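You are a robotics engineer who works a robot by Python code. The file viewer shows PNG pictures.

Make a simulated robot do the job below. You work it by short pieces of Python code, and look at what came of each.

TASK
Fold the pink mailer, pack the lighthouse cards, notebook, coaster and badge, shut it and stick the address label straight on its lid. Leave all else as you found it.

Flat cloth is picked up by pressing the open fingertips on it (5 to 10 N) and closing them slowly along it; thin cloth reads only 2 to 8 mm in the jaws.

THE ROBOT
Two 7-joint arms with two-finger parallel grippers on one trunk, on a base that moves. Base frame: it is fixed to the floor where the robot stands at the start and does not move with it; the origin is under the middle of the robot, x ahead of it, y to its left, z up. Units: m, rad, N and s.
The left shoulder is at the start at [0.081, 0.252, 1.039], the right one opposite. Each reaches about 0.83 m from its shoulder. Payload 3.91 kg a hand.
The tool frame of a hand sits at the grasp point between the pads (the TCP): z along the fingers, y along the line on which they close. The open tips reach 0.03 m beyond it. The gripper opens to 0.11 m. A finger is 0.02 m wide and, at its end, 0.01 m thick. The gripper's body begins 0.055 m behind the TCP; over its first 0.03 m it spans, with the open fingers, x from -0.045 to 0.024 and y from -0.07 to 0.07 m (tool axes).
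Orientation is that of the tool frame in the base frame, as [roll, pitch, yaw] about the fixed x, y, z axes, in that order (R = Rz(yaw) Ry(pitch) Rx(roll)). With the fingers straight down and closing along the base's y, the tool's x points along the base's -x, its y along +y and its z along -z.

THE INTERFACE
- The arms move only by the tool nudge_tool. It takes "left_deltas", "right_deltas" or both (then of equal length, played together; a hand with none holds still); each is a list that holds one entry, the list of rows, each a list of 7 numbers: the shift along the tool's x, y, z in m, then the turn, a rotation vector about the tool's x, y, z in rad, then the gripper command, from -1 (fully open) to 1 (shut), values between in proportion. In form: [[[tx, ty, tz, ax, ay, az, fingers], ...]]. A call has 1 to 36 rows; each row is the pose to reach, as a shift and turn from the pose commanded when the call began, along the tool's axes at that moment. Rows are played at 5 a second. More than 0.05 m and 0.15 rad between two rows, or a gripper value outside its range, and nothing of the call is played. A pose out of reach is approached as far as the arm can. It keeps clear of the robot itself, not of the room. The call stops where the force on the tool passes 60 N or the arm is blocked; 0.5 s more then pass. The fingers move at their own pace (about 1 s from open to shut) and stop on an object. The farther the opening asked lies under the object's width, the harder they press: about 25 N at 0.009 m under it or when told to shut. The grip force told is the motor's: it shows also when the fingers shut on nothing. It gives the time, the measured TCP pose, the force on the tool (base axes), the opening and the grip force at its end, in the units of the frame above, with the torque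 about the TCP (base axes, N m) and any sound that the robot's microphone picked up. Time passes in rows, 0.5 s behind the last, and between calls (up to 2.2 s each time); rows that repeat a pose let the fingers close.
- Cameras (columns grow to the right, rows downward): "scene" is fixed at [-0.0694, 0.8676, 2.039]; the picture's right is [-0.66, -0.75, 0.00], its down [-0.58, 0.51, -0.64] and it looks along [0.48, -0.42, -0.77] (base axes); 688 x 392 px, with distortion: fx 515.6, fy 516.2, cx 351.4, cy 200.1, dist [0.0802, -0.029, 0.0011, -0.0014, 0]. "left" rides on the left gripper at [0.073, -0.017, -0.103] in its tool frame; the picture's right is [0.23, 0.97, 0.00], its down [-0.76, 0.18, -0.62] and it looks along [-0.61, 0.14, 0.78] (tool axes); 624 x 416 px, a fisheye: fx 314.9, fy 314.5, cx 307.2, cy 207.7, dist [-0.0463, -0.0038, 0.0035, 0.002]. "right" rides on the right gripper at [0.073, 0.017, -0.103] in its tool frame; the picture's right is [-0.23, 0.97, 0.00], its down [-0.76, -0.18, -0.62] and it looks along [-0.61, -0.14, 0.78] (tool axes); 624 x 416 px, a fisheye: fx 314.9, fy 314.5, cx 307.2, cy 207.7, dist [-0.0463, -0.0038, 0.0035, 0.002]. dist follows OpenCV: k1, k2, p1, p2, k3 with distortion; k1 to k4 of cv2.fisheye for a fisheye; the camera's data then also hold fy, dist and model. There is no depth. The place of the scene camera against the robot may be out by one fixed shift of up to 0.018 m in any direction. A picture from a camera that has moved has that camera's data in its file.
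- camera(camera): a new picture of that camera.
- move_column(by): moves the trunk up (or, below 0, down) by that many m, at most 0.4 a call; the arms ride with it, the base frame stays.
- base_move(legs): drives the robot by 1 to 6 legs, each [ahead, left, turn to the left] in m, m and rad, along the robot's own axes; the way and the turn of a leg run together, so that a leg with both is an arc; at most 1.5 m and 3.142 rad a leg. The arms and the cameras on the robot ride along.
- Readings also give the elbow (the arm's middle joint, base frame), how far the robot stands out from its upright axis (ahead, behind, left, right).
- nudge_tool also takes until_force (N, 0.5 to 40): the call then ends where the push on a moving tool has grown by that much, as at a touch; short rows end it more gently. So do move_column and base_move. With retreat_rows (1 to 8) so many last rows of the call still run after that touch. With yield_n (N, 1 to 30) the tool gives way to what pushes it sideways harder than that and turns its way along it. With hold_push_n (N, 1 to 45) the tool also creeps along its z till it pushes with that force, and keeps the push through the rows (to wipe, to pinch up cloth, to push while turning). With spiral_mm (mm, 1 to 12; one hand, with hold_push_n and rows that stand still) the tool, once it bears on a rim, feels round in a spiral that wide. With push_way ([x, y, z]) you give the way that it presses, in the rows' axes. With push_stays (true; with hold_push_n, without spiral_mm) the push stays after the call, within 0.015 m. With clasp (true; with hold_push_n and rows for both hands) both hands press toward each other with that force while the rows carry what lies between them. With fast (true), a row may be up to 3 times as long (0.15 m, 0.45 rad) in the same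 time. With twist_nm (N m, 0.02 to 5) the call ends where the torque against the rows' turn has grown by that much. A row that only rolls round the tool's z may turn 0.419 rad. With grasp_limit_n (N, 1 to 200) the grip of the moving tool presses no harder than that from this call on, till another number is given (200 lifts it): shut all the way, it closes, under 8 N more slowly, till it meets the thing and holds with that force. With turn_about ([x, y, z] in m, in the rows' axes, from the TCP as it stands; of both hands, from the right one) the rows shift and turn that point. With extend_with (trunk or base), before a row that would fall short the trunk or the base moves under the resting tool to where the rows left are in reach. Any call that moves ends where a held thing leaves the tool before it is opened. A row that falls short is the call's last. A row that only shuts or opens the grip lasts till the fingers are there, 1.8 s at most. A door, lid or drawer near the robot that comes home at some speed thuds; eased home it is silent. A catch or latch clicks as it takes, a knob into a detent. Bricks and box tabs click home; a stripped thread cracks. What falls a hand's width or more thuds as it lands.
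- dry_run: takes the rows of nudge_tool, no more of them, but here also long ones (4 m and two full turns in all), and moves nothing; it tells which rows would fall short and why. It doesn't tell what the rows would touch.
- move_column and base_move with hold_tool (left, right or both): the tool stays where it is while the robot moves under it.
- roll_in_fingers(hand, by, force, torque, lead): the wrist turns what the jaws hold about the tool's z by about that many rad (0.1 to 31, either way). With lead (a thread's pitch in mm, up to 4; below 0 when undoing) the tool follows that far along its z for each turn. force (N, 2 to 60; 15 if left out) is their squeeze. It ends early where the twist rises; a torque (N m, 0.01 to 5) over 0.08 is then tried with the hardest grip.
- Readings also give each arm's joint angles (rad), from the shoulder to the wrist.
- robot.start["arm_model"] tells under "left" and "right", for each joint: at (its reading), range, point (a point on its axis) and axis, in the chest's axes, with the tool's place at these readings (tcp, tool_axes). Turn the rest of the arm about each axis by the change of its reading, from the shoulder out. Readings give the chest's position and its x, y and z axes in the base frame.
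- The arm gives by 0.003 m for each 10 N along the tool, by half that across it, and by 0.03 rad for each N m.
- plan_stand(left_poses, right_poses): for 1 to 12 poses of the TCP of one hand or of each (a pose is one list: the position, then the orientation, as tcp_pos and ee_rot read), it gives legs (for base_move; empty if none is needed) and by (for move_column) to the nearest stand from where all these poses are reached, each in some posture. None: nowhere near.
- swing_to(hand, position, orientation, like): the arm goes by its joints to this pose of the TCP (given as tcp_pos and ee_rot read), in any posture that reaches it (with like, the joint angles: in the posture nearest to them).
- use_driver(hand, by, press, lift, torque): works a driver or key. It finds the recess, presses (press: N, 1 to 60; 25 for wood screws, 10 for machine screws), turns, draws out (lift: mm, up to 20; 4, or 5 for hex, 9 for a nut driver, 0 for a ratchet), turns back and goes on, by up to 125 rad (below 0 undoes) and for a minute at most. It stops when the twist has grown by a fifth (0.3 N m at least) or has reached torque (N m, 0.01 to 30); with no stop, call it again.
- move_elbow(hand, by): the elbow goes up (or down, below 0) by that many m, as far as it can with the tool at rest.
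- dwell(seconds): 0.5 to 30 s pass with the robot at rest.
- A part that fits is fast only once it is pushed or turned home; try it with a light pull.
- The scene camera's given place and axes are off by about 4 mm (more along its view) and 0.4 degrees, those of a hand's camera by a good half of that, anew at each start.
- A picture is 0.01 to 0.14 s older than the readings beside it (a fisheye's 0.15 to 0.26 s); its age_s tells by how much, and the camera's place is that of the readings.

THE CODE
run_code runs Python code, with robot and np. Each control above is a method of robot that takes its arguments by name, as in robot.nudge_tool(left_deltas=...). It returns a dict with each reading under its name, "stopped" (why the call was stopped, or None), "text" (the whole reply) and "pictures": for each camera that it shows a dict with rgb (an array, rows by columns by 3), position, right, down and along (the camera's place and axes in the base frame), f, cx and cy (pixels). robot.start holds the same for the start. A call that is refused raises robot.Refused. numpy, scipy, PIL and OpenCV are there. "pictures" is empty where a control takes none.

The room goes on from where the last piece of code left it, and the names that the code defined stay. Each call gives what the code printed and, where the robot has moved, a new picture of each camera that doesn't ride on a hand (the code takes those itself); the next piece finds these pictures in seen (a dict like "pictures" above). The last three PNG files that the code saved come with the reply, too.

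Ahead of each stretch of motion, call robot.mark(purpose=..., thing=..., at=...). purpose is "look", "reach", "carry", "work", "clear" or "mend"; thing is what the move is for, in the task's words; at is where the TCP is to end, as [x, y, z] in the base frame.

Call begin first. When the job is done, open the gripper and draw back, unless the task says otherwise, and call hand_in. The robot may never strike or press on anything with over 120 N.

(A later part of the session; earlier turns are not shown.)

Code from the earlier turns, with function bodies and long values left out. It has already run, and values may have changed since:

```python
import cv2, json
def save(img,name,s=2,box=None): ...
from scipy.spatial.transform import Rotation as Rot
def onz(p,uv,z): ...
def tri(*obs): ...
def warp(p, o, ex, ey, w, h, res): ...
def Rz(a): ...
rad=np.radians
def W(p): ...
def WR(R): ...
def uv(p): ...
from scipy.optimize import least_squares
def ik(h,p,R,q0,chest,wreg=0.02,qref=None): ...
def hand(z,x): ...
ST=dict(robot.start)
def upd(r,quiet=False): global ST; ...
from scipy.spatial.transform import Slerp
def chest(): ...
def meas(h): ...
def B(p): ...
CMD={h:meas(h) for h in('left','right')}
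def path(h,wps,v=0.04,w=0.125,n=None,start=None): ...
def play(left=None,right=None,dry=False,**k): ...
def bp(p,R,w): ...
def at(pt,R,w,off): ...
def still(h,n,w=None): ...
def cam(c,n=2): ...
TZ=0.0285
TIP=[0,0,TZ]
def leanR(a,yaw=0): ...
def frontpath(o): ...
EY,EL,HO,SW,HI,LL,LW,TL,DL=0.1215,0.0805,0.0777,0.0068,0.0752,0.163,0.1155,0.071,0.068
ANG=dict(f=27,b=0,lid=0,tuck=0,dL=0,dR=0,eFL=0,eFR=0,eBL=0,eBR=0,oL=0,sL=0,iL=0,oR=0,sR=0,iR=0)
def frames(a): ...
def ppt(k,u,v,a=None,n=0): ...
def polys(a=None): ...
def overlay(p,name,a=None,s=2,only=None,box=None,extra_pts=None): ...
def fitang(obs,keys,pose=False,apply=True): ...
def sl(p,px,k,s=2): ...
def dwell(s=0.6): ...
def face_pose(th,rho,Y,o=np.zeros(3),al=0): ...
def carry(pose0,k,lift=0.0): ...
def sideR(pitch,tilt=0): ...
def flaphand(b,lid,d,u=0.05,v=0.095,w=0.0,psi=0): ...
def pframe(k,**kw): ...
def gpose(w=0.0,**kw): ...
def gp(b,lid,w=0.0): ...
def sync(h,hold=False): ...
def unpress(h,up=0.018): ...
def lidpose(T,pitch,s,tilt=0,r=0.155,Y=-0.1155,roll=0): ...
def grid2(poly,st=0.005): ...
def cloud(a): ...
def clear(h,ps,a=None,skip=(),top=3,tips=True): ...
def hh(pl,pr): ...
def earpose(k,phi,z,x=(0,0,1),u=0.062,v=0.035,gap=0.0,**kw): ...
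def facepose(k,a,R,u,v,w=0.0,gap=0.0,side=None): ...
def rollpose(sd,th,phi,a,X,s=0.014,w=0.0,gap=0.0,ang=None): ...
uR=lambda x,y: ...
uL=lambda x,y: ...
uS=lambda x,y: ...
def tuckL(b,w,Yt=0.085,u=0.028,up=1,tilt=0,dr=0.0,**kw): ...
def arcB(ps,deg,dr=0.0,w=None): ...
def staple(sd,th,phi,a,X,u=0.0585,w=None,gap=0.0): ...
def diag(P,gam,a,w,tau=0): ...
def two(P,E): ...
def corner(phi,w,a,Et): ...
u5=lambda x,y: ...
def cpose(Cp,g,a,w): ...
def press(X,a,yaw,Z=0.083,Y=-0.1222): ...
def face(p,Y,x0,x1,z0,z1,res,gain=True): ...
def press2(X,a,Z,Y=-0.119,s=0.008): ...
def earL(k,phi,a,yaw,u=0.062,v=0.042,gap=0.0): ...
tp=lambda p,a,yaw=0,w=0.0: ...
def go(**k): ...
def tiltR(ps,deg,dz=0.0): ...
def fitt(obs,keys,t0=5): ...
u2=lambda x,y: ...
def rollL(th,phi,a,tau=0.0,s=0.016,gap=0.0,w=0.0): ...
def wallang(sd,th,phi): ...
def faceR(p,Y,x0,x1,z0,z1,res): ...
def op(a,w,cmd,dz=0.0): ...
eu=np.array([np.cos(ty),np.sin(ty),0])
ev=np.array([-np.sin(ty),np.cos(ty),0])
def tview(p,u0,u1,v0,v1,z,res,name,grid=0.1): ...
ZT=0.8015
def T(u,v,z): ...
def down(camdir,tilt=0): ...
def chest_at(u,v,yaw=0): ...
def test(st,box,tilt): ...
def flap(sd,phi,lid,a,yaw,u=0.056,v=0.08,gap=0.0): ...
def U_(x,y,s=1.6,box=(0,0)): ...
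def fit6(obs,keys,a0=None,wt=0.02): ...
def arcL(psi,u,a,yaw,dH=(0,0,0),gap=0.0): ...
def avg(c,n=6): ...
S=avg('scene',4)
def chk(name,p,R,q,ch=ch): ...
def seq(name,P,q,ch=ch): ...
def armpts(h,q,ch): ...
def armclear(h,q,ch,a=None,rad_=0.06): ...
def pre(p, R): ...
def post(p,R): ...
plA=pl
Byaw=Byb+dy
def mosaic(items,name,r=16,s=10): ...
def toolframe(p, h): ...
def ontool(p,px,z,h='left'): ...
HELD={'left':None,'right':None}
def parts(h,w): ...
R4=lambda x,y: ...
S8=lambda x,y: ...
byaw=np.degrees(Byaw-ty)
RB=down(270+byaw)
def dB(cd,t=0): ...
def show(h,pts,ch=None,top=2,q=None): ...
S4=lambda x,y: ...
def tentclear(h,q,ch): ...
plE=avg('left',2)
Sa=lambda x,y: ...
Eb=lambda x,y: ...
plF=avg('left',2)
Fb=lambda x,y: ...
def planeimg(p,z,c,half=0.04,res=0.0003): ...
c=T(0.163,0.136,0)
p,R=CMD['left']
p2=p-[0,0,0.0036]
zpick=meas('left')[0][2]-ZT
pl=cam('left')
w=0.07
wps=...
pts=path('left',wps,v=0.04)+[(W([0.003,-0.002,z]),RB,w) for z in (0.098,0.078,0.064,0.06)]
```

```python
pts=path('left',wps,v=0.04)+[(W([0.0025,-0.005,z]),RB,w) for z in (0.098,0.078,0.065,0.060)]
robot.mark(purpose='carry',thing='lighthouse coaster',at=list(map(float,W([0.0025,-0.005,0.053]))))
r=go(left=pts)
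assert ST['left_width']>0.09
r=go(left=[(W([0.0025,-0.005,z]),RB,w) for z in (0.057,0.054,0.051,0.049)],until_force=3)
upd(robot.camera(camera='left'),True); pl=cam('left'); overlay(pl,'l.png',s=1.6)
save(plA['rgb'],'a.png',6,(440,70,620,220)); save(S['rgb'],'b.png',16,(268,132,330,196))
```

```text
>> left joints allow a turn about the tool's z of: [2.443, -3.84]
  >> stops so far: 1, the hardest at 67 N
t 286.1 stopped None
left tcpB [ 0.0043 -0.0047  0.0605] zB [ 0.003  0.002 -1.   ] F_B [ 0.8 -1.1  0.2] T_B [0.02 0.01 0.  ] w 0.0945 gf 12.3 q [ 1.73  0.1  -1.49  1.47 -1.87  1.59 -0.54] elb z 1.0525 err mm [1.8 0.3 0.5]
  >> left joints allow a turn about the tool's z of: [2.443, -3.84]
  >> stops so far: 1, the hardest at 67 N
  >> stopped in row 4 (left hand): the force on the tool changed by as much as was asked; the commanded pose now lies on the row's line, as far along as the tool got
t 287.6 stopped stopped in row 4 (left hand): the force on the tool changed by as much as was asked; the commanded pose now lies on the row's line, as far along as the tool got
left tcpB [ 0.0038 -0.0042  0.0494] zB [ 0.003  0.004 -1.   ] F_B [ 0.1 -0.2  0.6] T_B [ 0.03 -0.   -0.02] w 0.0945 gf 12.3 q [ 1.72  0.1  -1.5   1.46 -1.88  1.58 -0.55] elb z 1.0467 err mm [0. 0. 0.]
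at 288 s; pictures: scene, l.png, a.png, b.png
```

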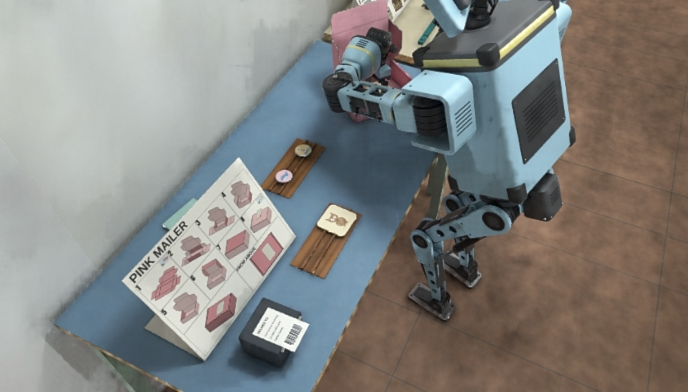

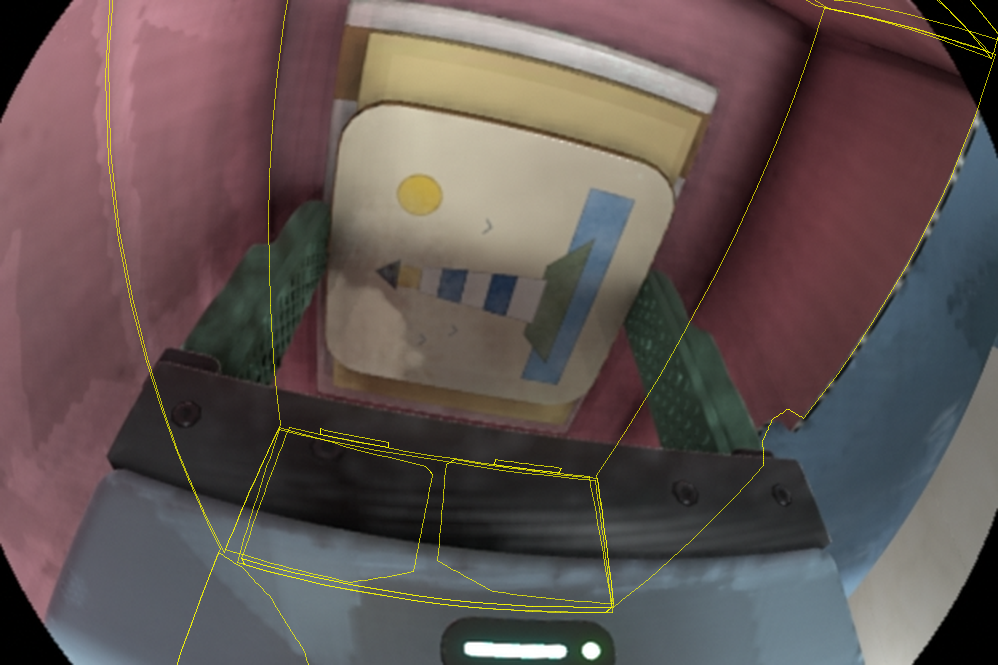

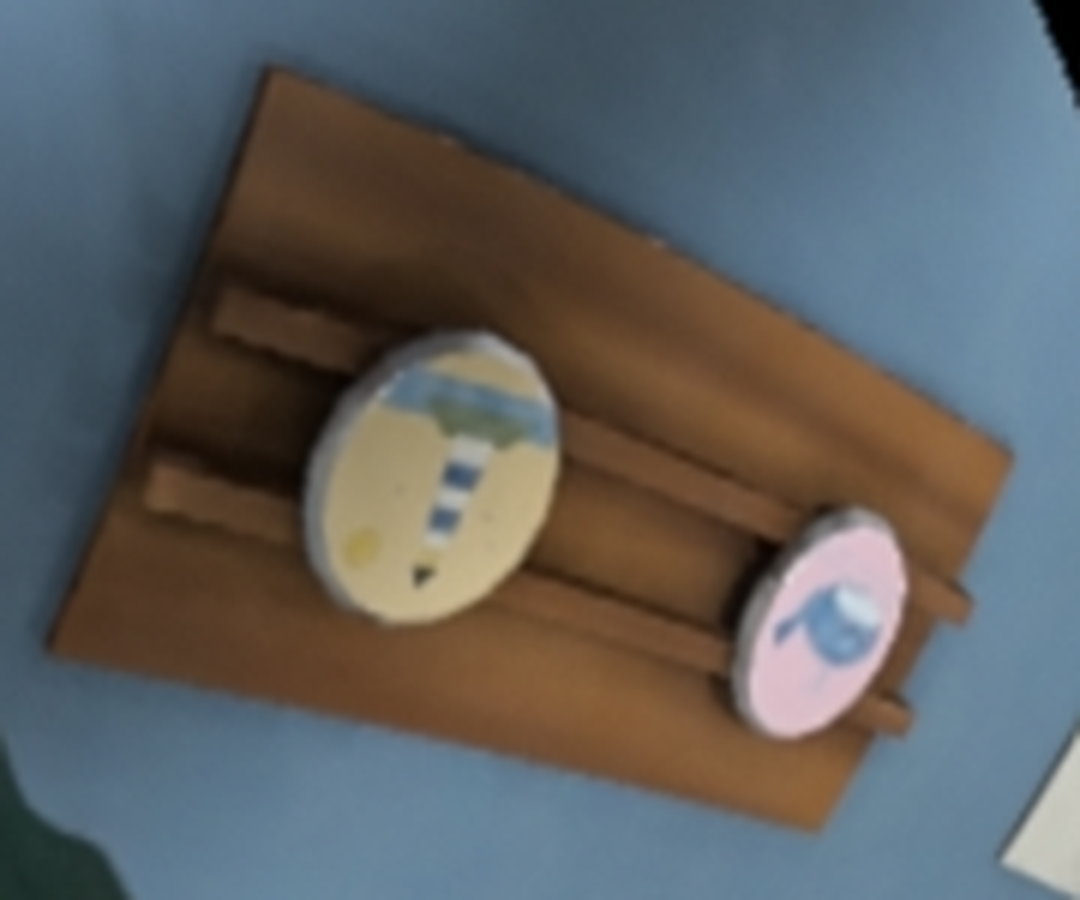

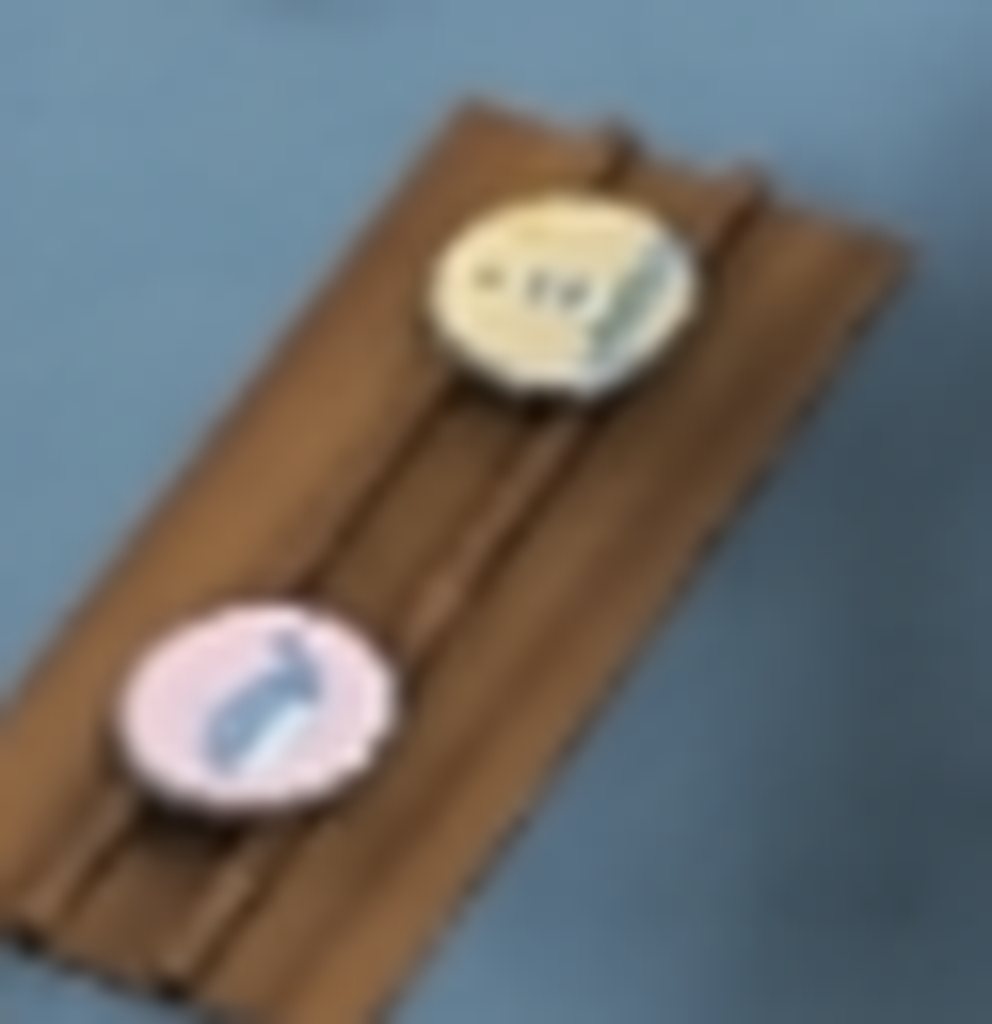

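```python
HELD['left']=None
X,res=tri((plA,U_(452,497,6,(440,70))),(S,U_(555,291,16,(268,132)))); print(uv(X),X[2]-ZT,res)
bd=np.r_[X[:2],ZT]; Rb=down(-91,0)
p,R=CMD['left']; rel=[(p,R,0.106)]
wps=[(W([0.003,-0.004,0.085]),RB,0.106),(W([-0.001,-0.003,0.122]),RB,0.106),bp((-0.045,0.02,0.143),dB(270+byaw,0),0.10),bp((-0.072,0.10,0.148),dB(240,0),0.09),bp((-0.085,0.20,0.14),dB(255,0),0.085),(bd+[0,0,0.095],Rb,0.08)]
pts=rel+path('left',wps,v=0.04,start=rel[-1]); q=show('left',pts,top=1)
robot.mark(purpose='reach',thing='lighthouse badge',at=list(map(float,bd+[0,0,0.043])))
r=go(left=pts)
upd(robot.camera(camera='left'),True); plG=avg('left',2); save(plG['rgb'],'l.png',1.6)
```

```text
[ 0.4025 -0.2071] 0.017173805934132536 [0.0004, 0.0004]
0 [ 0.004 -0.004  0.049] fin-/b 13 forearm/lid 41 tent 319 [ 1.71  0.1  -1.5   1.47 -1.88  1.58 -0.55] 
1 [ 0.003 -0.004  0.087] fin+/f 15 forearm/tuck 44 tent 319 [ 1.77  0.1  -1.46  1.5  -1.83  1.64 -0.53] 
2 [-0.001 -0.003  0.123] tip+/f 24 forearm/tuck 52 tent 318 [ 1.81  0.11 -1.41  1.54 -1.78  1.69 -0.5 ] 
3 [-0.034  0.011  0.14 ] tip+/f 32 forearm/tuck 86 tent 291 [ 1.82  0.2  -1.39  1.71 -1.75  1.74 -0.42] 
4 [-0.053  0.037  0.145] tip+/f 42 forearm/dL 104 tent 260 [ 1.82  0.29 -1.37  1.82 -1.73  1.75 -0.38] 
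5 [-0.066  0.074  0.148] body/dL 31 forearm/dL 105 tent 224 [ 1.81  0.4  -1.36  1.9  -1.71  1.76 -0.39] 
6 [-0.074  0.112  0.148] body/dL 37 forearm/dL 104 tent 191 [ 1.8   0.51 -1.34  1.95 -1.7   1.76 -0.39] 
7 [-0.078  0.149  0.146] body/dL 38 forearm/dL 106 tent 164 [ 1.79  0.61 -1.32  1.97 -1.7   1.75 -0.38] 
8 [-0.083  0.186  0.142] cam/dL 61 forearm/dL 115 tent 142 [ 1.77  0.71 -1.31  1.98 -1.71  1.73 -0.37] 
9 [-0.089  0.222  0.137] cam/dL 57 forearm/dL 132 tent 126 [ 1.76  0.8  -1.3   1.98 -1.71  1.72 -0.39] 
10 [-0.097  0.257  0.13 ] cam/dL 78 forearm/dL 152 tent 117 [ 1.73  0.89 -1.29  1.97 -1.72  1.69 -0.43] 
11 [-0.105  0.292  0.12 ] tip+/table 91 forearm/dL 176 tent 114 [ 1.71  0.97 -1.29  1.95 -1.72  1.66 -0.48] 
12 [-0.114  0.327  0.108] tip+/table 80 forearm/dL 203 tent 117 [ 1.68  1.04 -1.29  1.92 -1.73  1.62 -0.52] 
13 [-0.124  0.361  0.095] tip+/table 66 forearm/dL 231 tent 117 [ 1.65  1.1  -1.29  1.88 -1.74  1.57 -0.57] 
  >> left joints allow a turn about the tool's z of: [2.443, -3.491]
  >> stops so far: 1, the hardest at 67 N
t 291.3 stopped None
left tcpB [-0.1237  0.3607  0.0988] zB [ 0.002 -0.006 -1.   ] F_B [ 1.3 -0.1 -0.4] T_B [-0.01 -0.02 -0.01] w 0.0818 gf 0.1 q [ 1.68  1.11 -1.31  1.88 -1.73  1.56 -0.57] elb z 1.0971 err mm [ 0.3 -0.2  3.8]
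at 291 s; pictures: scene, l.png
```

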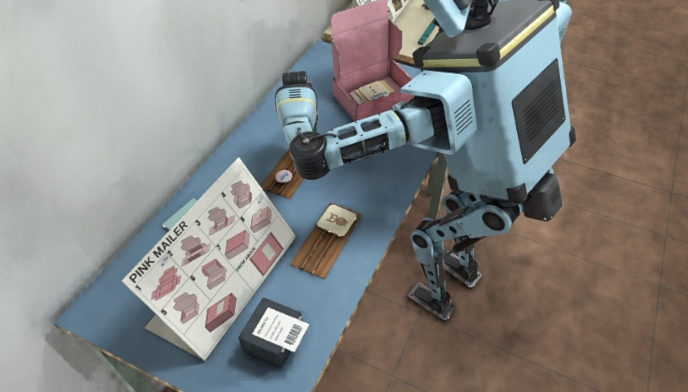

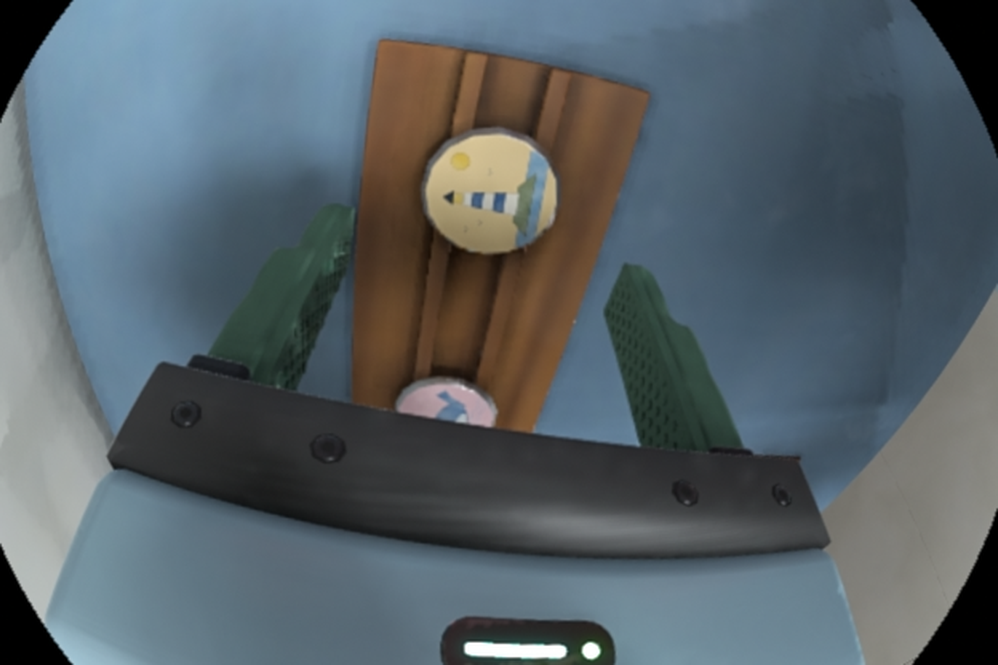

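```python
A6=lambda x,y:U_(x,y,6,(440,70))
for nm,a,b in [('sun',(363,547),(460,161)),('roof',(423,574),(450,197)),('stripe',(460,473),(499,203)),('board',(270,68),(648,93)),('board',(52,650),(379,40)),('rail',(220,312),(562,70)),('rail',(150,483),(477,54))]:
    X,res=tri((plA,A6(*a)),(plG,U_(*b))); print(nm,uv(X).round(4),round(X[2]-ZT,4),res)
E=[U_(422,190),U_(559,195),U_(492,127),U_(490,254),U_(442,144),U_(541,146),U_(538,237),U_(443,235)]
for z in (0.015,0.018):
    P=np.array([uv(x) for x in onz(plG,E,ZT+z)]); f=least_squares(lambda x:np.linalg.norm(P-x[:2],axis=1)-x[2],[0.4,-0.21,0.03]); print(z,f.x,f.fun.round(4))
```

```text
sun [ 0.4175 -0.2172] 0.0136 [0.001, 0.001]
roof [ 0.4185 -0.2016] 0.0145 [0.001, 0.001]
stripe [ 0.3988 -0.2027] 0.0131 [0.0012, 0.0012]
board [ 0.3488 -0.2616] -0.0021 [0.0011, 0.0011]
board [ 0.4594 -0.2584] -0.0032 [0.0006, 0.0006]
rail [ 0.3879 -0.2616] 0.0086 [0.0012, 0.0012]
rail [ 0.4201 -0.26  ] 0.0063 [0.0011, 0.0011]
0.015 [ 0.4021 -0.2062  0.0276] [-0.0003 -0.0005 -0.      0.0004  0.0004  0.0001  0.0002 -0.0003]
0.018 [ 0.4024 -0.2074  0.0272] [-0.0003 -0.0005 -0.      0.0004  0.0004  0.0001  0.0002 -0.0003]
at 291 s; pictures: none, as the robot has not moved
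```

```python
g=T(0.4023,-0.2073,0.0375)
pts=[(g+[0,0,z],Rb,0.075) for z in (0.038,0.02,0.007,0.0)]
r=go(left=pts)
upd(robot.camera(camera='left'),True); pl=cam('left'); save(pl['rgb'],'l.png',1.6); print(uv(meas('left')[0]),meas('left')[0][2]-ZT)
```

```text
>> left joints allow a turn about the tool's z of: [2.443, -3.665]
  >> stops so far: 1, the hardest at 67 N
t 292.6 stopped None
left tcpB [-0.1252  0.3601  0.0382] zB [-0.001 -0.002 -1.   ] F_B [-0.5 -0.6 -0.3] T_B [ 0.01 -0.03 -0.02] w 0.0745 gf 0.2 q [ 1.57  1.08 -1.36  1.84 -1.82  1.45 -0.57] elb z 1.0736 err mm [-1.2 -0.5  0.7]
[ 0.401  -0.2071] 0.03820000000000001
at 293 s; pictures: scene, l.png
```

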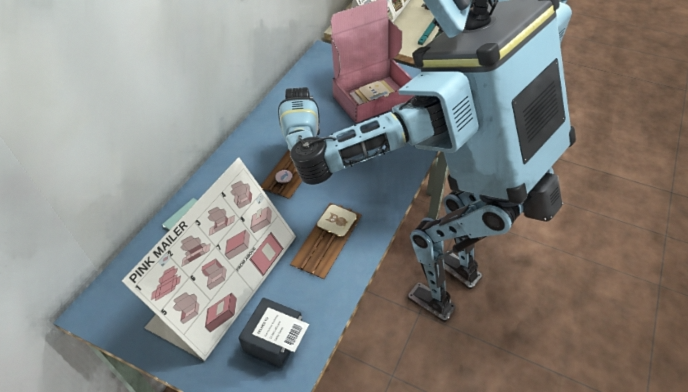

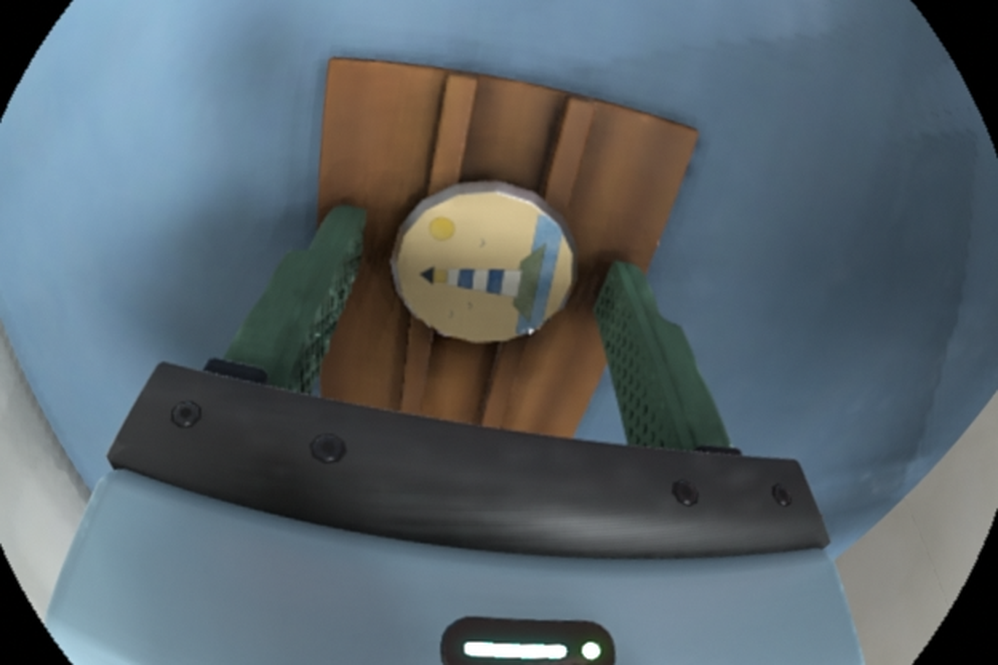

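```python
p,R=CMD['left']; w=0.035
r=go(left=[(p,R,w)],grasp_limit_n=12)
assert 0.05<ST['left_width']<0.062
wps=[(p+[0,0,0.025],R,w),bp((-0.112,0.32,0.105),dB(266,0),w),bp((-0.085,0.20,0.138),dB(253,0),w),bp((-0.072,0.10,0.144),dB(240,0),w),bp((-0.045,0.02,0.14),dB(270+byaw,0),w),(W([0.002,-0.002,0.118]),RB,w)]
pts=path('left',wps,v=0.04)+[(W([0.0035,-0.002,z]),RB,w) for z in (0.095,0.076,0.066,0.063)]
robot.mark(purpose='carry',thing='lighthouse badge',at=list(map(float,W([0.0035,-0.002,0.056]))))
r=go(left=pts)
assert ST['left_width']>0.05
r=go(left=[(W([0.0035,-0.002,z]),RB,w) for z in (0.06,0.057,0.054,0.052)],until_force=3)
upd(robot.camera(camera='left'),True); pl=cam('left'); overlay(pl,'l.png',s=1.6); pr=cam('right'); overlay(pr,'r.png',s=1.6)
```

```text
>> left_mean force: [-0.19, -0.08, -0.02]
  >> right_mean force: [0.1, 0.05, -0.2]
  >> left joints allow a turn about the tool's z of: [2.443, -3.665]
  >> stops so far: 1, the hardest at 67 N
t 294.2 stopped None
left tcpB [-0.1252  0.3601  0.038 ] zB [ 0.    -0.003 -1.   ] F_B [-0.9  0.2 -0.6] T_B [-0.04  0.01 -0.01] w 0.0547 gf 11.6 q [ 1.57  1.08 -1.36  1.84 -1.82  1.45 -0.57] elb z 1.0736 err mm [-1.2 -0.5  0.5]
  >> left joints allow a turn about the tool's z of: [2.443, -3.665]
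  >> stops so far: 1, the hardest at 67 N
t 297.7 stopped None
left tcpB [ 0.0039 -0.0026  0.0646] zB [-0.    -0.004 -1.   ] F_B [ 0.  -0.2  0.2] T_B [ 0.   -0.02  0.  ] w 0.0547 gf 12.2 q [ 1.74  0.1  -1.49  1.48 -1.85  1.59 -0.54] elb z 1.059 err mm [ 0.4 -0.6  1.6]
  >> left joints allow a turn about the tool's z of: [2.443, -3.84]
  >> stops so far: 1, the hardest at 67 N
  >> stopped in row 4 (left hand): the force on the tool changed by as much as was asked; the commanded pose now lies on the row's line, as far along as the tool got
t 299.0 stopped stopped in row 4 (left hand): the force on the tool changed by as much as was asked; the commanded pose now lies on the row's line, as far along as the tool got
left tcpB [ 0.0033 -0.0031  0.0585] zB [-0.    -0.004 -1.   ] F_B [-0.4 -0.4  0.9] T_B [-0.03  0.01 -0.04] w 0.0547 gf 12.3 q [ 1.73  0.1  -1.5   1.47 -1.86  1.58 -0.54] elb z 1.0568 err mm [0. 0. 0.]
at 299 s; pictures: scene, l.png, r.png
```

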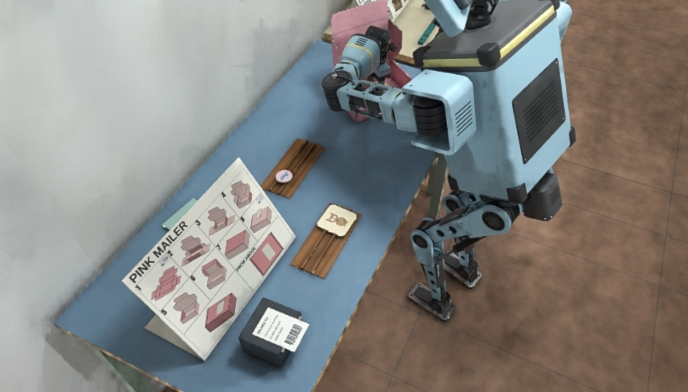

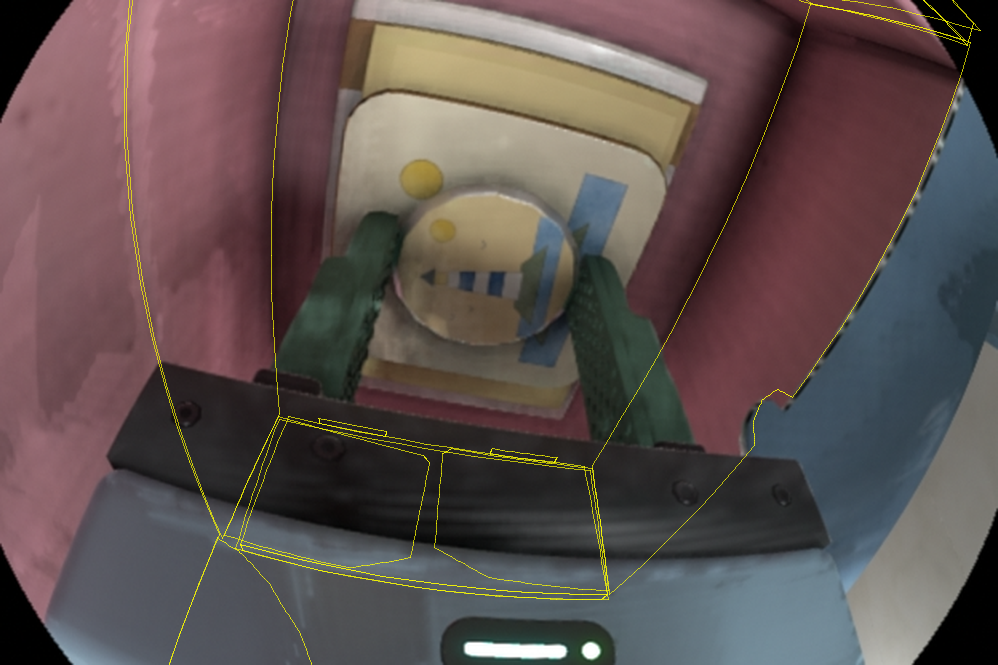

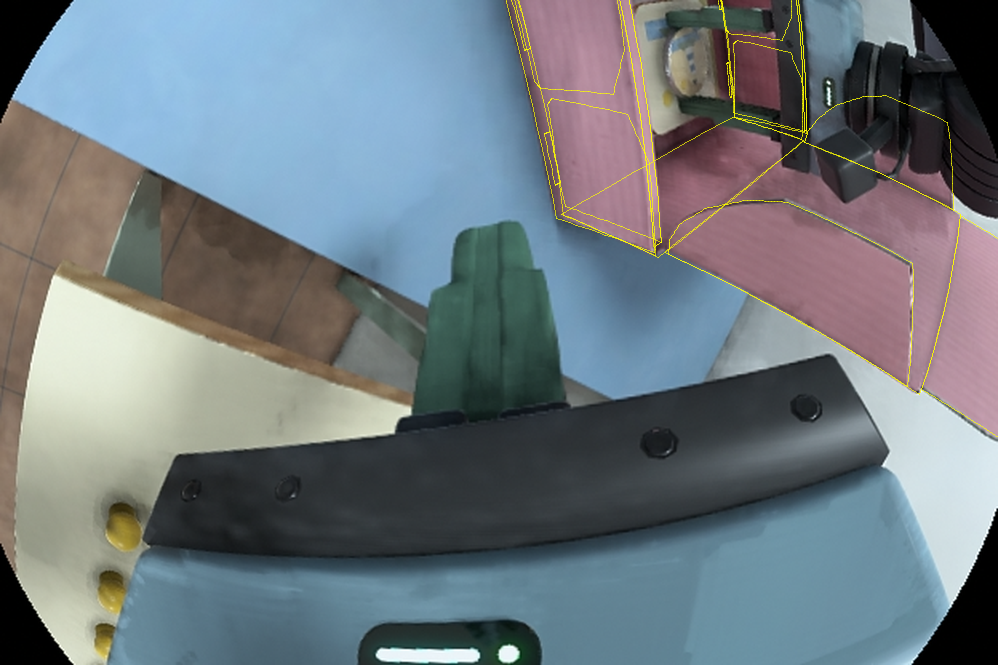

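```python
HELD['left']=None
Yh=np.array([0,1.,0])
def forkpose(phi,w,u=0.036,Y=0.035,gam=35,lead=5,lid=0,dz=0.0):
    A=dict(ANG,tuck=phi,lid=lid); o,e,s,n=frames(A)['tuck']; t=rad(lead); e2=e*np.cos(t)+n*np.sin(t); g=rad(gam)
    R=hand(-(e2*np.cos(g)+s*np.sin(g)),-s*np.cos(g)+e2*np.sin(g)); mid=o+0.053*e
    return at(mid+(u-0.053)*e2+(Y+(u-0.036)*np.tan(g))*s+[0,0,dz],R,w,TIP),A
def vhand(th,gam):
    th,g=rad(th),rad(gam); return hand(-np.array([np.cos(th)*np.cos(g),np.sin(g),np.sin(th)*np.cos(g)]),[0,-1,0])
def vpose(lid,phi,th,t=0.038,Y=-0.02,w=0.046,gam=8,gap=0.0):
    A=dict(ANG,tuck=phi,lid=lid); o,e,s,n=frames(A)['tuck']; R=vhand(th,gam); k=n@R; sup=0.0095*abs(k[0])+0.0045*abs(k[1])
    return at(o+t*e+Y*s-n*(sup+0.00125+gap),R,w,[0,w/2+0.0045,TZ]),A
qR=np.array(ST['right_joint angles'])
for Ys in (-0.03,-0.05):
  for a,yw in ((55,20),(55,30),(65,20),(65,28),(45,35)):
    ps=facepose('b',ANG,leanR(a,yw),0.058,Ys,gap=0.001); q,e,el=ik('right',ps[0],ps[1],qR,chest())
    print(Ys,a,yw,clear('right',ps,tips=False,top=4),q.round(2),round(e,4))
q=np.array(ST['left_joint angles'])
def line(nm,ps,A,q,**k):
    q,e,el=ik('left',ps[0],ps[1],q,chest()); print(nm,B(ps[0]).round(3),clear('left',ps,A,top=3,**k),armclear('left',q,chest(),A),q.round(2),'ERR %.3f'%e if e>1e-3 else ''); return q
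q=ik('left',W([-0.03,0.03,0.25]),RB,q,chest())[0]
q=line('above',*forkpose(0,0.04,u=0.095,lead=18),q); q=line('on',*forkpose(0,0.035,lead=15),q)
for phi in (20,40,60,80,95,70,50): q=line('fork%d'%phi,*forkpose(phi,0.007,lid=2),q,skip=('tuck',))
q=line('exit',*forkpose(48,0.03,u=0.085,lead=0),q)
for k in [(0,50,95),(5,70,97),(15,88,100),(35,98,108),(55,104,116),(68,106,122),(72,106,124),(80,101,126)]:
    ps,A=vpose(*k); q=line(str(k),ps,A,q,skip=('tuck',)); print('      tuck end',ppt('tuck',TL,0,A).round(4))
```

```text
-0.03 55 20 body/lid -8 cam/dR 3 body/dR 3 fin+/lid 4 [ 1.74  0.71 -1.62  1.4  -0.76  0.85 -2.95] 0.0
-0.03 55 30 body/lid -3 fin+/lid 6 fin+/b 7 cam/dR 9 [ 1.51  0.59 -1.19  1.23 -1.04  1.22 -2.97] 0.0002
-0.03 65 20 body/lid -4 body/dR 5 fin+/lid 6 fin+/b 6 [ 1.37  0.66 -1.1   1.33 -0.95  1.04 -2.97] 0.0
-0.03 65 28 body/lid 3 fin+/lid 7 fin+/b 8 fin-/b 11 [ 1.22  0.44 -0.64  1.17 -1.3   1.44 -2.97] 0.0001
-0.03 45 35 body/lid -6 cam/dR -2 fin+/lid 5 cam/lid 6 [ 1.72  0.57 -1.47  1.22 -1.01  1.2  -2.97] 0.0
-0.05 55 20 body/lid -8 body/dR -2 fin+/lid 4 fin+/b 5 [ 1.73  0.76 -1.61  1.43 -0.76  0.87 -2.97] 0.0
-0.05 55 30 body/lid -3 fin+/lid 6 fin+/b 7 body/dR 8 [ 1.47  0.63 -1.13  1.26 -1.07  1.26 -2.97] 0.0
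-0.05 65 20 body/lid -4 body/dR -1 fin+/lid 6 fin+/b 6 [ 1.33  0.69 -1.04  1.35 -0.97  1.08 -2.97] 0.0
-0.05 65 28 body/lid 3 body/dR 7 fin+/lid 7 fin+/b 8 [ 1.18  0.46 -0.59  1.2  -1.32  1.48 -2.97] 0.0001
-0.05 45 35 body/lid -6 fin+/lid 5 fin+/b 7 body/dR 11 [ 1.69  0.62 -1.42  1.26 -1.03  1.23 -2.97] 0.0
above [0.092 0.093 0.358] tip-/tuck 23 tip+/tuck 31 fin-/tuck 37 forearm/tuck 169 [ 1.99  0.26 -0.94  1.17 -1.44  1.62 -1.02] 
on [0.106 0.051 0.3  ] tip+/tuck 10 fin-/tuck 12 fin+/tuck 14 forearm/tuck 98 [ 1.92  0.18 -1.    1.14 -1.49  1.55 -1.01] 
fork20 [0.079 0.051 0.298] tip+/lid 29 tip-/lid 30 fin+/lid 45 forearm/tuck 98 [ 1.83  0.32 -0.98  1.49 -1.59  1.39 -0.94] 
fork40 [0.061 0.051 0.288] tip+/lid 29 tip-/lid 30 fin+/lid 45 forearm/tuck 98 [ 1.7   0.47 -0.98  1.81 -1.83  1.13 -0.94] 
fork60 [0.047 0.051 0.273] tip+/lid 29 body/dL 30 tip-/lid 30 forearm/tuck 98 [ 1.53  0.57 -0.99  2.02 -2.17  0.86 -0.95] 
fork80 [0.039 0.051 0.254] body/dL 15 tip+/lid 29 tip-/lid 30 forearm/tuck 98 [ 1.31  0.6  -0.97  2.08 -2.56  0.56 -1.  ] 
fork95 [0.038 0.051 0.239] body/dL 4 tip+/lid 28 tip-/lid 30 forearm/oL 88 [ 1.14  0.56 -0.93  2.03 -2.82  0.29 -1.07] 
fork70 [0.042 0.051 0.264] body/dL 22 tip+/lid 29 tip-/lid 30 forearm/tuck 98 [ 1.47  0.61 -1.04  2.07 -2.38  0.69 -0.92] 
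fork50 [0.053 0.051 0.281] tip+/lid 29 tip-/lid 30 body/dL 41 forearm/tuck 98 [ 1.69  0.56 -1.08  1.93 -1.97  0.93 -0.9 ] 
exit [0.029 0.086 0.32 ] tip+/tuck 16 tip-/tuck 16 fin+/tuck 28 forearm/tuck 157 [ 1.8   0.63 -1.02  1.92 -1.7   1.09 -0.92] 
(0, 50, 95) [ 0.105 -0.016  0.302] tip+/lid 34 tip-/lid 42 fin+/lid 52 forearm/tuck 115 [ 2.17 -0.11 -1.3   0.91 -1.56  1.7  -0.86] 
      tuck end [0.0525 0.     0.2911]
(5, 70, 97) [ 0.078 -0.016  0.29 ] tip-/lid 26 tip+/lid 33 fin-/lid 42 forearm/tuck 124 [ 2.13 -0.01 -1.31  1.17 -1.57  1.67 -0.72] 
      tuck end [0.0219 0.     0.2657]
(15, 88, 100) [ 0.045 -0.016  0.269] tip-/lid 12 fin-/lid 24 tip+/lid 33 forearm/tuck 140 [ 2.08  0.1  -1.32  1.44 -1.62  1.62 -0.57] 
      tuck end [-0.0098  0.      0.2289]
(35, 98, 108) [-0.008 -0.016  0.234] tip-/lid 10 fin-/lid 15 tip+/lid 32 forearm/tuck 146 [ 2.02  0.23 -1.38  1.82 -1.77  1.53 -0.35] 
      tuck end [-0.0483  0.      0.1755]
(55, 104, 116) [-0.045 -0.016  0.188] tip-/lid 7 fin-/lid 14 fin+/lid 27 forearm/tuck 137 [ 1.96  0.31 -1.48  2.08 -2.02  1.46 -0.16] 
      tuck end [-0.0666  0.      0.1189]
(68, 106, 122) [-0.06  -0.016  0.154] tip-/lid 3 fin-/lid 14 fin+/lid 24 forearm/tuck 132 [ 1.9   0.33 -1.57  2.19 -2.24  1.43 -0.06] 
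      tuck end [-0.0692  0.      0.0822]
(72, 106, 124) [-0.064 -0.016  0.143] tip-/lid 3 fin-/lid 13 tip+/f 23 forearm/tuck 131 [ 1.88  0.33 -1.61  2.21 -2.32  1.43 -0.03] 
      tuck end [-0.0691  0.      0.0712]
(80, 101, 126) [-0.07  -0.016  0.122] tip-/lid 0 tip+/f 2 fin-/lid 11 forearm/tuck 131 [ 1.83  0.34 -1.66  2.23 -2.43  1.42  0.01] 
      tuck end [-0.0727  0.      0.0493]
at 299 s; pictures: none, as the robot has not moved
```

```python
def stopR(a,yw): return hand([-np.sin(rad(yw))*np.sin(rad(a)),np.cos(rad(yw))*np.sin(rad(a)),-np.cos(rad(a))],[0,0,1])
qR0=np.array(ST['right_joint angles']); qR=ik('right',W([0.08,-0.25,0.1]),WR(Rot.from_matrix(leanR(50)).as_matrix()@Rz(rad(45))),qR0,chest())[0]
for Ys in (-0.045,-0.06):
  for a,yw in ((65,28),(65,36),(75,28),(75,36),(55,36)):
    ps=facepose('b',ANG,stopR(a,yw),0.058,Ys,gap=0.001)
    q=qR0
    for p in path('right',[ps]): q,e,el=ik('right',p[0],p[1],q,chest())
    P=armpts('right',q,chest())
    print(Ys,a,yw,clear('right',ps,tips=False,top=5),q.round(2),round(e,4),'wrist',uv(P[5]).round(2),round(P[5][2]-ZT,2),'elbow z',round(P[3][2]-ZT,2))
for gam,Y in((22,0.02),(15,0.02)):
  q=ik('left',W([-0.03,0.03,0.25]),RB,np.array(ST['left_joint angles']),chest())[0]
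  q=line('on',*forkpose(0,0.035,lead=15,gam=gam,Y=Y),q)
  for phi in (30,60,75,88): q=line('fork%d'%phi,*forkpose(phi,0.007,lid=2,gam=gam,Y=Y),q,skip=('tuck',))
```

```text
-0.045 65 28 fin-/b 3 fin-/lid 4 body/dR 5 body/lid 5 body/oR 16 [ 1.74  0.66 -1.71  1.2  -0.41  1.05 -1.77] 0.0 wrist [ 0.34 -0.87] 0.15 elbow z 0.27
-0.045 65 36 fin-/b 5 fin-/lid 6 body/dR 11 body/lid 11 fin+/b 18 [ 1.75  0.57 -1.72  1.03 -0.41  1.25 -1.84] 0.0 wrist [ 0.37 -0.87] 0.15 elbow z 0.26
-0.045 75 28 fin-/b 3 fin-/lid 6 body/dR 14 body/lid 14 body/oR 15 [ 1.66  0.63 -1.68  1.09 -0.23  1.16 -1.92] 0.0 wrist [ 0.34 -0.88] 0.11 elbow z 0.24
-0.045 75 36 fin-/b 6 fin-/lid 8 fin+/b 19 fin+/lid 19 body/dR 20 [ 1.67  0.52 -1.7   0.89 -0.25  1.37 -1.96] 0.0 wrist [ 0.37 -0.88] 0.11 elbow z 0.24
-0.045 55 36 body/lid -0 body/dR -0 fin-/b 4 fin-/lid 4 fin+/b 16 [ 1.82  0.59 -1.75  1.15 -0.57  1.16 -1.7 ] 0.0 wrist [ 0.37 -0.85] 0.18 elbow z 0.28
-0.06 65 28 fin-/b 3 fin-/lid 4 fin+/b 16 fin+/lid 16 fin-/dR 17 [ 1.74  0.7  -1.72  1.22 -0.4   1.07 -1.78] 0.0 wrist [ 0.33 -0.88] 0.15 elbow z 0.27
-0.06 65 36 fin-/b 5 fin-/lid 6 fin+/b 18 fin+/lid 18 body/lid 23 [ 1.75  0.6  -1.73  1.06 -0.4   1.26 -1.85] 0.0 wrist [ 0.36 -0.88] 0.15 elbow z 0.27
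-0.06 75 28 fin-/b 3 fin-/lid 6 fin+/b 17 fin-/dR 18 fin+/lid 18 [ 1.66  0.67 -1.69  1.11 -0.23  1.17 -1.93] 0.0 wrist [ 0.33 -0.89] 0.11 elbow z 0.25
-0.06 75 36 fin-/b 6 fin-/lid 8 fin+/b 19 fin+/lid 19 fin-/dR 23 [ 1.68  0.56 -1.71  0.92 -0.25  1.38 -1.97] 0.0 wrist [ 0.36 -0.89] 0.11 elbow z 0.24
-0.06 55 36 fin-/b 4 fin-/lid 4 body/lid 12 body/dR 12 fin+/b 16 [ 1.82  0.63 -1.76  1.17 -0.57  1.17 -1.71] 0.0 wrist [ 0.36 -0.86] 0.18 elbow z 0.29
on [0.106 0.031 0.303] tip+/tuck 11 fin-/tuck 12 tip-/tuck 15 forearm/tuck 105 [ 2.01  0.1  -1.09  1.13 -1.6   1.62 -0.91] 
fork30 [0.068 0.031 0.297] tip+/lid 31 tip-/lid 32 fin+/lid 49 forearm/tuck 108 [ 1.89  0.33 -1.11  1.7  -1.86  1.36 -0.72] 
fork60 [0.044 0.031 0.275] tip+/lid 31 tip-/lid 32 fin+/lid 49 forearm/tuck 108 [ 1.69  0.51 -1.18  2.09 -2.49  1.07 -0.55] 
fork75 [0.038 0.031 0.26 ] tip+/lid 31 tip-/lid 32 body/dL 48 forearm/tuck 108 [ 1.18  0.34 -0.82  2.17 -2.83  1.03 -0.95] 
fork88 [0.035 0.031 0.246] tip+/lid 31 tip-/lid 32 body/dL 41 forearm/oL 100 [ 0.76  0.02 -0.5   2.15 -2.83  0.83 -1.62] 
on [0.105 0.027 0.304] tip+/tuck 11 fin-/tuck 12 tip-/tuck 15 forearm/tuck 112 [ 2.05  0.06 -1.14  1.11 -1.65  1.66 -0.88] 
fork30 [0.067 0.027 0.298] tip+/lid 32 tip-/lid 33 fin+/lid 51 forearm/tuck 116 [ 1.96  0.3  -1.17  1.7  -1.91  1.43 -0.63] 
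fork60 [0.043 0.027 0.275] tip+/lid 32 tip-/lid 33 fin+/lid 51 forearm/tuck 116 [ 1.79  0.47 -1.28  2.11 -2.58  1.19 -0.4 ] 
fork75 [0.037 0.027 0.26 ] tip+/lid 32 tip-/lid 33 fin+/lid 51 forearm/tuck 112 [ 1.49  0.56 -1.13  2.18 -2.83  1.05 -0.54] ERR 0.045
fork88 [0.034 0.027 0.246] tip+/lid 32 tip-/lid 33 fin+/lid 50 forearm/f 105 [ 0.56 -0.37 -0.32  2.16 -2.83  0.9  -2.09] ERR 0.011
at 299 s; pictures: none, as the robot has not moved
```

```python
Rs=stopR(66,30); stopP=facepose('b',ANG,Rs,0.058,-0.062,gap=0.002); tS=B(stopP[0]+stopP[1]@TIP); print(tS)
Rmid=Slerp([0,1],Rot.from_matrix([Rz(-Byaw)@CMD['right'][1],Rs]))
wpsR=[at((0.075,-0.205,0.09),Rmid(0.5).as_matrix(),0.0,TIP),at((0.122,-0.15,0.066),Rmid(0.9).as_matrix(),0.0,TIP),at(tS+[0.02,-0.022,0.0],Rs,0.0,TIP),at(tS+[0.009,-0.003,0],Rs,0.0,TIP),stopP]
ptsR=path('right',wpsR,v=0.02); q=show('right',ptsR,top=2)
FK=dict(gam=35,Y=0.018)
p,R=CMD['left']; rel=[(p,R,0.066)]
ab=forkpose(0,0.04,u=0.093,lead=18,**FK)[0]
Rm=Slerp([0,1],Rot.from_matrix([RB,ab[1]]))
wps=[(W([0.002,-0.003,0.09]),RB,0.066),(W([-0.012,0.0,0.15]),RB,0.055),(W([-0.018,0.02,0.24]),Rm(0.3).as_matrix(),0.04),(W([0.005,0.05,0.335]),Rm(0.7).as_matrix(),0.04),(W([0.045,0.07,0.368]),Rm(0.95).as_matrix(),0.04),ab]
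ptsL=rel+path('left',wps,v=0.032,start=rel[-1]); q=show('left',ptsL,top=2); play(left=ptsL,right=ptsR,dry=True)
```

```text
[ 0.101  -0.062   0.0579]
0 [ 0.023 -0.254  0.131] tip-/table 102 body/dR 103 forearm/dR 191 tent 874 [ 2.03  1.42 -1.8   2.14 -1.22  0.86 -2.19] 
1 [ 0.037 -0.249  0.127] body/dR 97 tip-/table 98 forearm/dR 187 tent 874 [ 2.02  1.36 -1.8   2.05 -1.11  0.89 -2.18] 
2 [ 0.05  -0.243  0.123] tip+/dR 91 tip-/table 93 forearm/dR 184 tent 874 [ 2.    1.3  -1.8   1.95 -1.01  0.92 -2.17] 
3 [ 0.063 -0.236  0.118] tip+/dR 84 tip+/sR 86 forearm/dR 182 tent 874 [ 1.98  1.23 -1.8   1.84 -0.91  0.96 -2.16] 
4 [ 0.076 -0.228  0.112] tip+/sR 77 tip+/oR 77 forearm/dR 180 tent 874 [ 1.96  1.17 -1.8   1.74 -0.81  1.01 -2.14] 
5 [ 0.089 -0.221  0.107] tip+/oR 68 tip+/sR 68 forearm/lid 179 tent 874 [ 1.93  1.11 -1.8   1.63 -0.72  1.05 -2.13] 
6 [ 0.103 -0.211  0.1  ] tip+/oR 57 tip+/sR 58 forearm/lid 179 tent 874 [ 1.9   1.04 -1.79  1.51 -0.63  1.1  -2.1 ] 
7 [ 0.117 -0.199  0.092] tip+/oR 49 tip+/sR 51 forearm/dR 178 tent 874 [ 1.86  0.96 -1.79  1.38 -0.55  1.16 -2.07] 
8 [ 0.128 -0.186  0.085] tip-/oR 44 tip+/oR 44 forearm/dR 178 tent 874 [ 1.83  0.89 -1.78  1.26 -0.47  1.21 -2.03] 
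9 [ 0.135 -0.172  0.079] tip-/oR 37 tip-/b 37 forearm/lid 175 tent 874 [ 1.8   0.82 -1.78  1.17 -0.4   1.25 -1.98] 
10 [ 0.137 -0.156  0.075] tip-/eBR 27 tip-/b 27 forearm/lid 164 tent 874 [ 1.78  0.78 -1.77  1.13 -0.38  1.25 -1.95] 
11 [ 0.137 -0.135  0.072] tip-/b 24 tip-/eBR 25 forearm/dR 149 tent 874 [ 1.77  0.73 -1.77  1.09 -0.36  1.24 -1.92] 
12 [ 0.135 -0.114  0.07 ] tip-/b 23 fin-/b 25 forearm/dR 133 tent 874 [ 1.76  0.68 -1.77  1.07 -0.34  1.22 -1.89] 
13 [ 0.129 -0.095  0.07 ] tip-/b 17 fin-/b 19 forearm/dR 116 tent 874 [ 1.76  0.66 -1.77  1.08 -0.33  1.19 -1.86] 
14 [ 0.114 -0.085  0.07 ] tip-/b 2 fin-/b 4 forearm/dR 99 tent 874 [ 1.76  0.67 -1.77  1.17 -0.34  1.12 -1.84] 
0 [ 0.003 -0.003  0.058] body/lid 18 cam/dR 23 forearm/lid 41 tent 317 [ 1.73  0.11 -1.5   1.47 -1.86  1.58 -0.54] 
1 [ 0.002 -0.003  0.089] body/lid 22 cam/dR 23 forearm/tuck 45 tent 318 [ 1.77  0.11 -1.47  1.5  -1.82  1.63 -0.53] 
2 [-0.004 -0.002  0.118] cam/dR 25 body/lid 32 forearm/tuck 55 tent 316 [ 1.81  0.12 -1.43  1.55 -1.78  1.68 -0.5 ] 
3 [-0.012 -0.     0.148] cam/dR 37 body/lid 41 forearm/tuck 65 tent 313 [ 1.85  0.13 -1.4   1.59 -1.74  1.72 -0.47] 
4 [-0.014  0.005  0.177] body/lid 47 body/tuck 48 forearm/tuck 80 tent 301 [ 1.87  0.17 -1.34  1.64 -1.7   1.73 -0.47] 
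5 [-0.016  0.012  0.207] body/tuck 53 body/lid 54 forearm/tuck 99 tent 288 [ 1.89  0.22 -1.28  1.68 -1.65  1.73 -0.48] 
6 [-0.018  0.019  0.236] body/tuck 58 body/lid 70 forearm/tuck 119 tent 277 [ 1.91  0.25 -1.22  1.7  -1.61  1.72 -0.49] 
7 [-0.017  0.027  0.266] body/tuck 60 fin-/tuck 84 forearm/tuck 139 tent 267 [ 1.93  0.29 -1.15  1.71 -1.56  1.71 -0.52] 
8 [-0.011  0.036  0.296] body/tuck 62 fin-/tuck 81 forearm/tuck 156 tent 260 [ 1.95  0.31 -1.09  1.69 -1.52  1.7  -0.56] 
9 [-0.001  0.045  0.323] body/tuck 72 fin-/tuck 73 forearm/tuck 171 tent 256 [ 1.96  0.33 -1.03  1.64 -1.48  1.69 -0.62] 
10 [0.012 0.055 0.346] tip-/tuck 65 fin-/tuck 66 forearm/tuck 183 tent 254 [ 1.97  0.33 -0.98  1.57 -1.45  1.67 -0.69] 
11 [0.036 0.067 0.366] tip-/tuck 51 fin-/tuck 61 forearm/tuck 189 tent 258 [ 1.98  0.32 -0.94  1.46 -1.43  1.65 -0.79] 
12 [0.062 0.073 0.367] tip-/tuck 35 fin-/tuck 51 forearm/tuck 179 tent 269 [ 1.98  0.29 -0.93  1.33 -1.44  1.63 -0.89] 
13 [0.093 0.074 0.356] tip-/tuck 21 tip+/tuck 32 forearm/tuck 159 tent 288 [ 1.98  0.23 -0.94  1.18 -1.46  1.6  -0.99] 
15 rows: every row is in reach
at 299 s; pictures: scene
```

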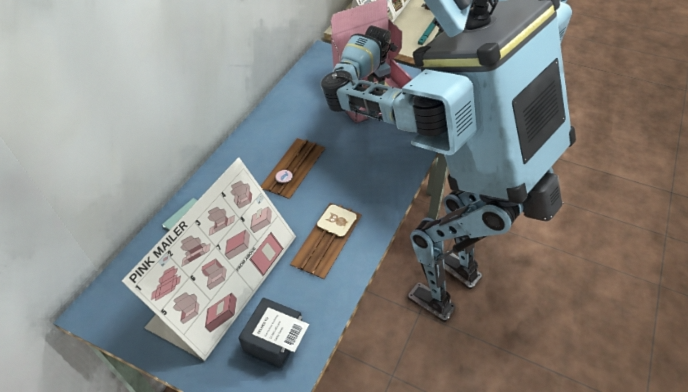

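```python
wpsR=wpsR[:3]+[at(tS+[0.008,-0.002,0],Rs,0.0,TIP)]
ptsR=still('right',1)+path('right',wpsR,n=14)
ptsL=rel+path('left',wps,n=14,start=rel[-1])
robot.mark(purpose='reach',thing='tuck flap of the pink mailer',at=list(map(float,ab[0])))
r=go(left=ptsL,right=ptsR,grasp_limit_n=200)
upd(robot.camera(camera='left'),True); pl=cam('left'); pr=cam('right'); ps_=cam('scene'); overlay(pl,'l.png',s=1.6); overlay(pr,'r.png',s=1.6); overlay(ps_,'s.png',s=6,box=(310,0,450,130))
```

```text
>> left joints allow a turn about the tool's z of: [1.92, -4.014]
  >> right joints allow a turn about the tool's z of: [5.236, -1.396]
  >> stops so far: 1, the hardest at 67 N
t 302.7 stopped None
left tcpB [0.093  0.0721 0.3539] zB [ 0.179 -0.571 -0.801] F_B [-0.6  0.5 -0.9] T_B [ 0.03 -0.01  0.02] w 0.0397 gf 0.0 q [ 1.99  0.22 -0.95  1.18 -1.45  1.6  -1.  ] elb z 1.1537 err mm [ 0.3 -2.1 -1.8]
right tcpB [ 0.1234 -0.0891  0.0712] zB [-0.455  0.792 -0.408] F_B [-0.9  0.3 -0.4] T_B [0.   0.   0.03] w 0.0 gf 17.8 q [ 1.75  0.67 -1.74  1.12 -0.35  1.16 -1.84] elb z 1.0686 err mm [ 1.4 -2.5  1.7]
at 303 s; pictures: scene, l.png, r.png, s.png
```

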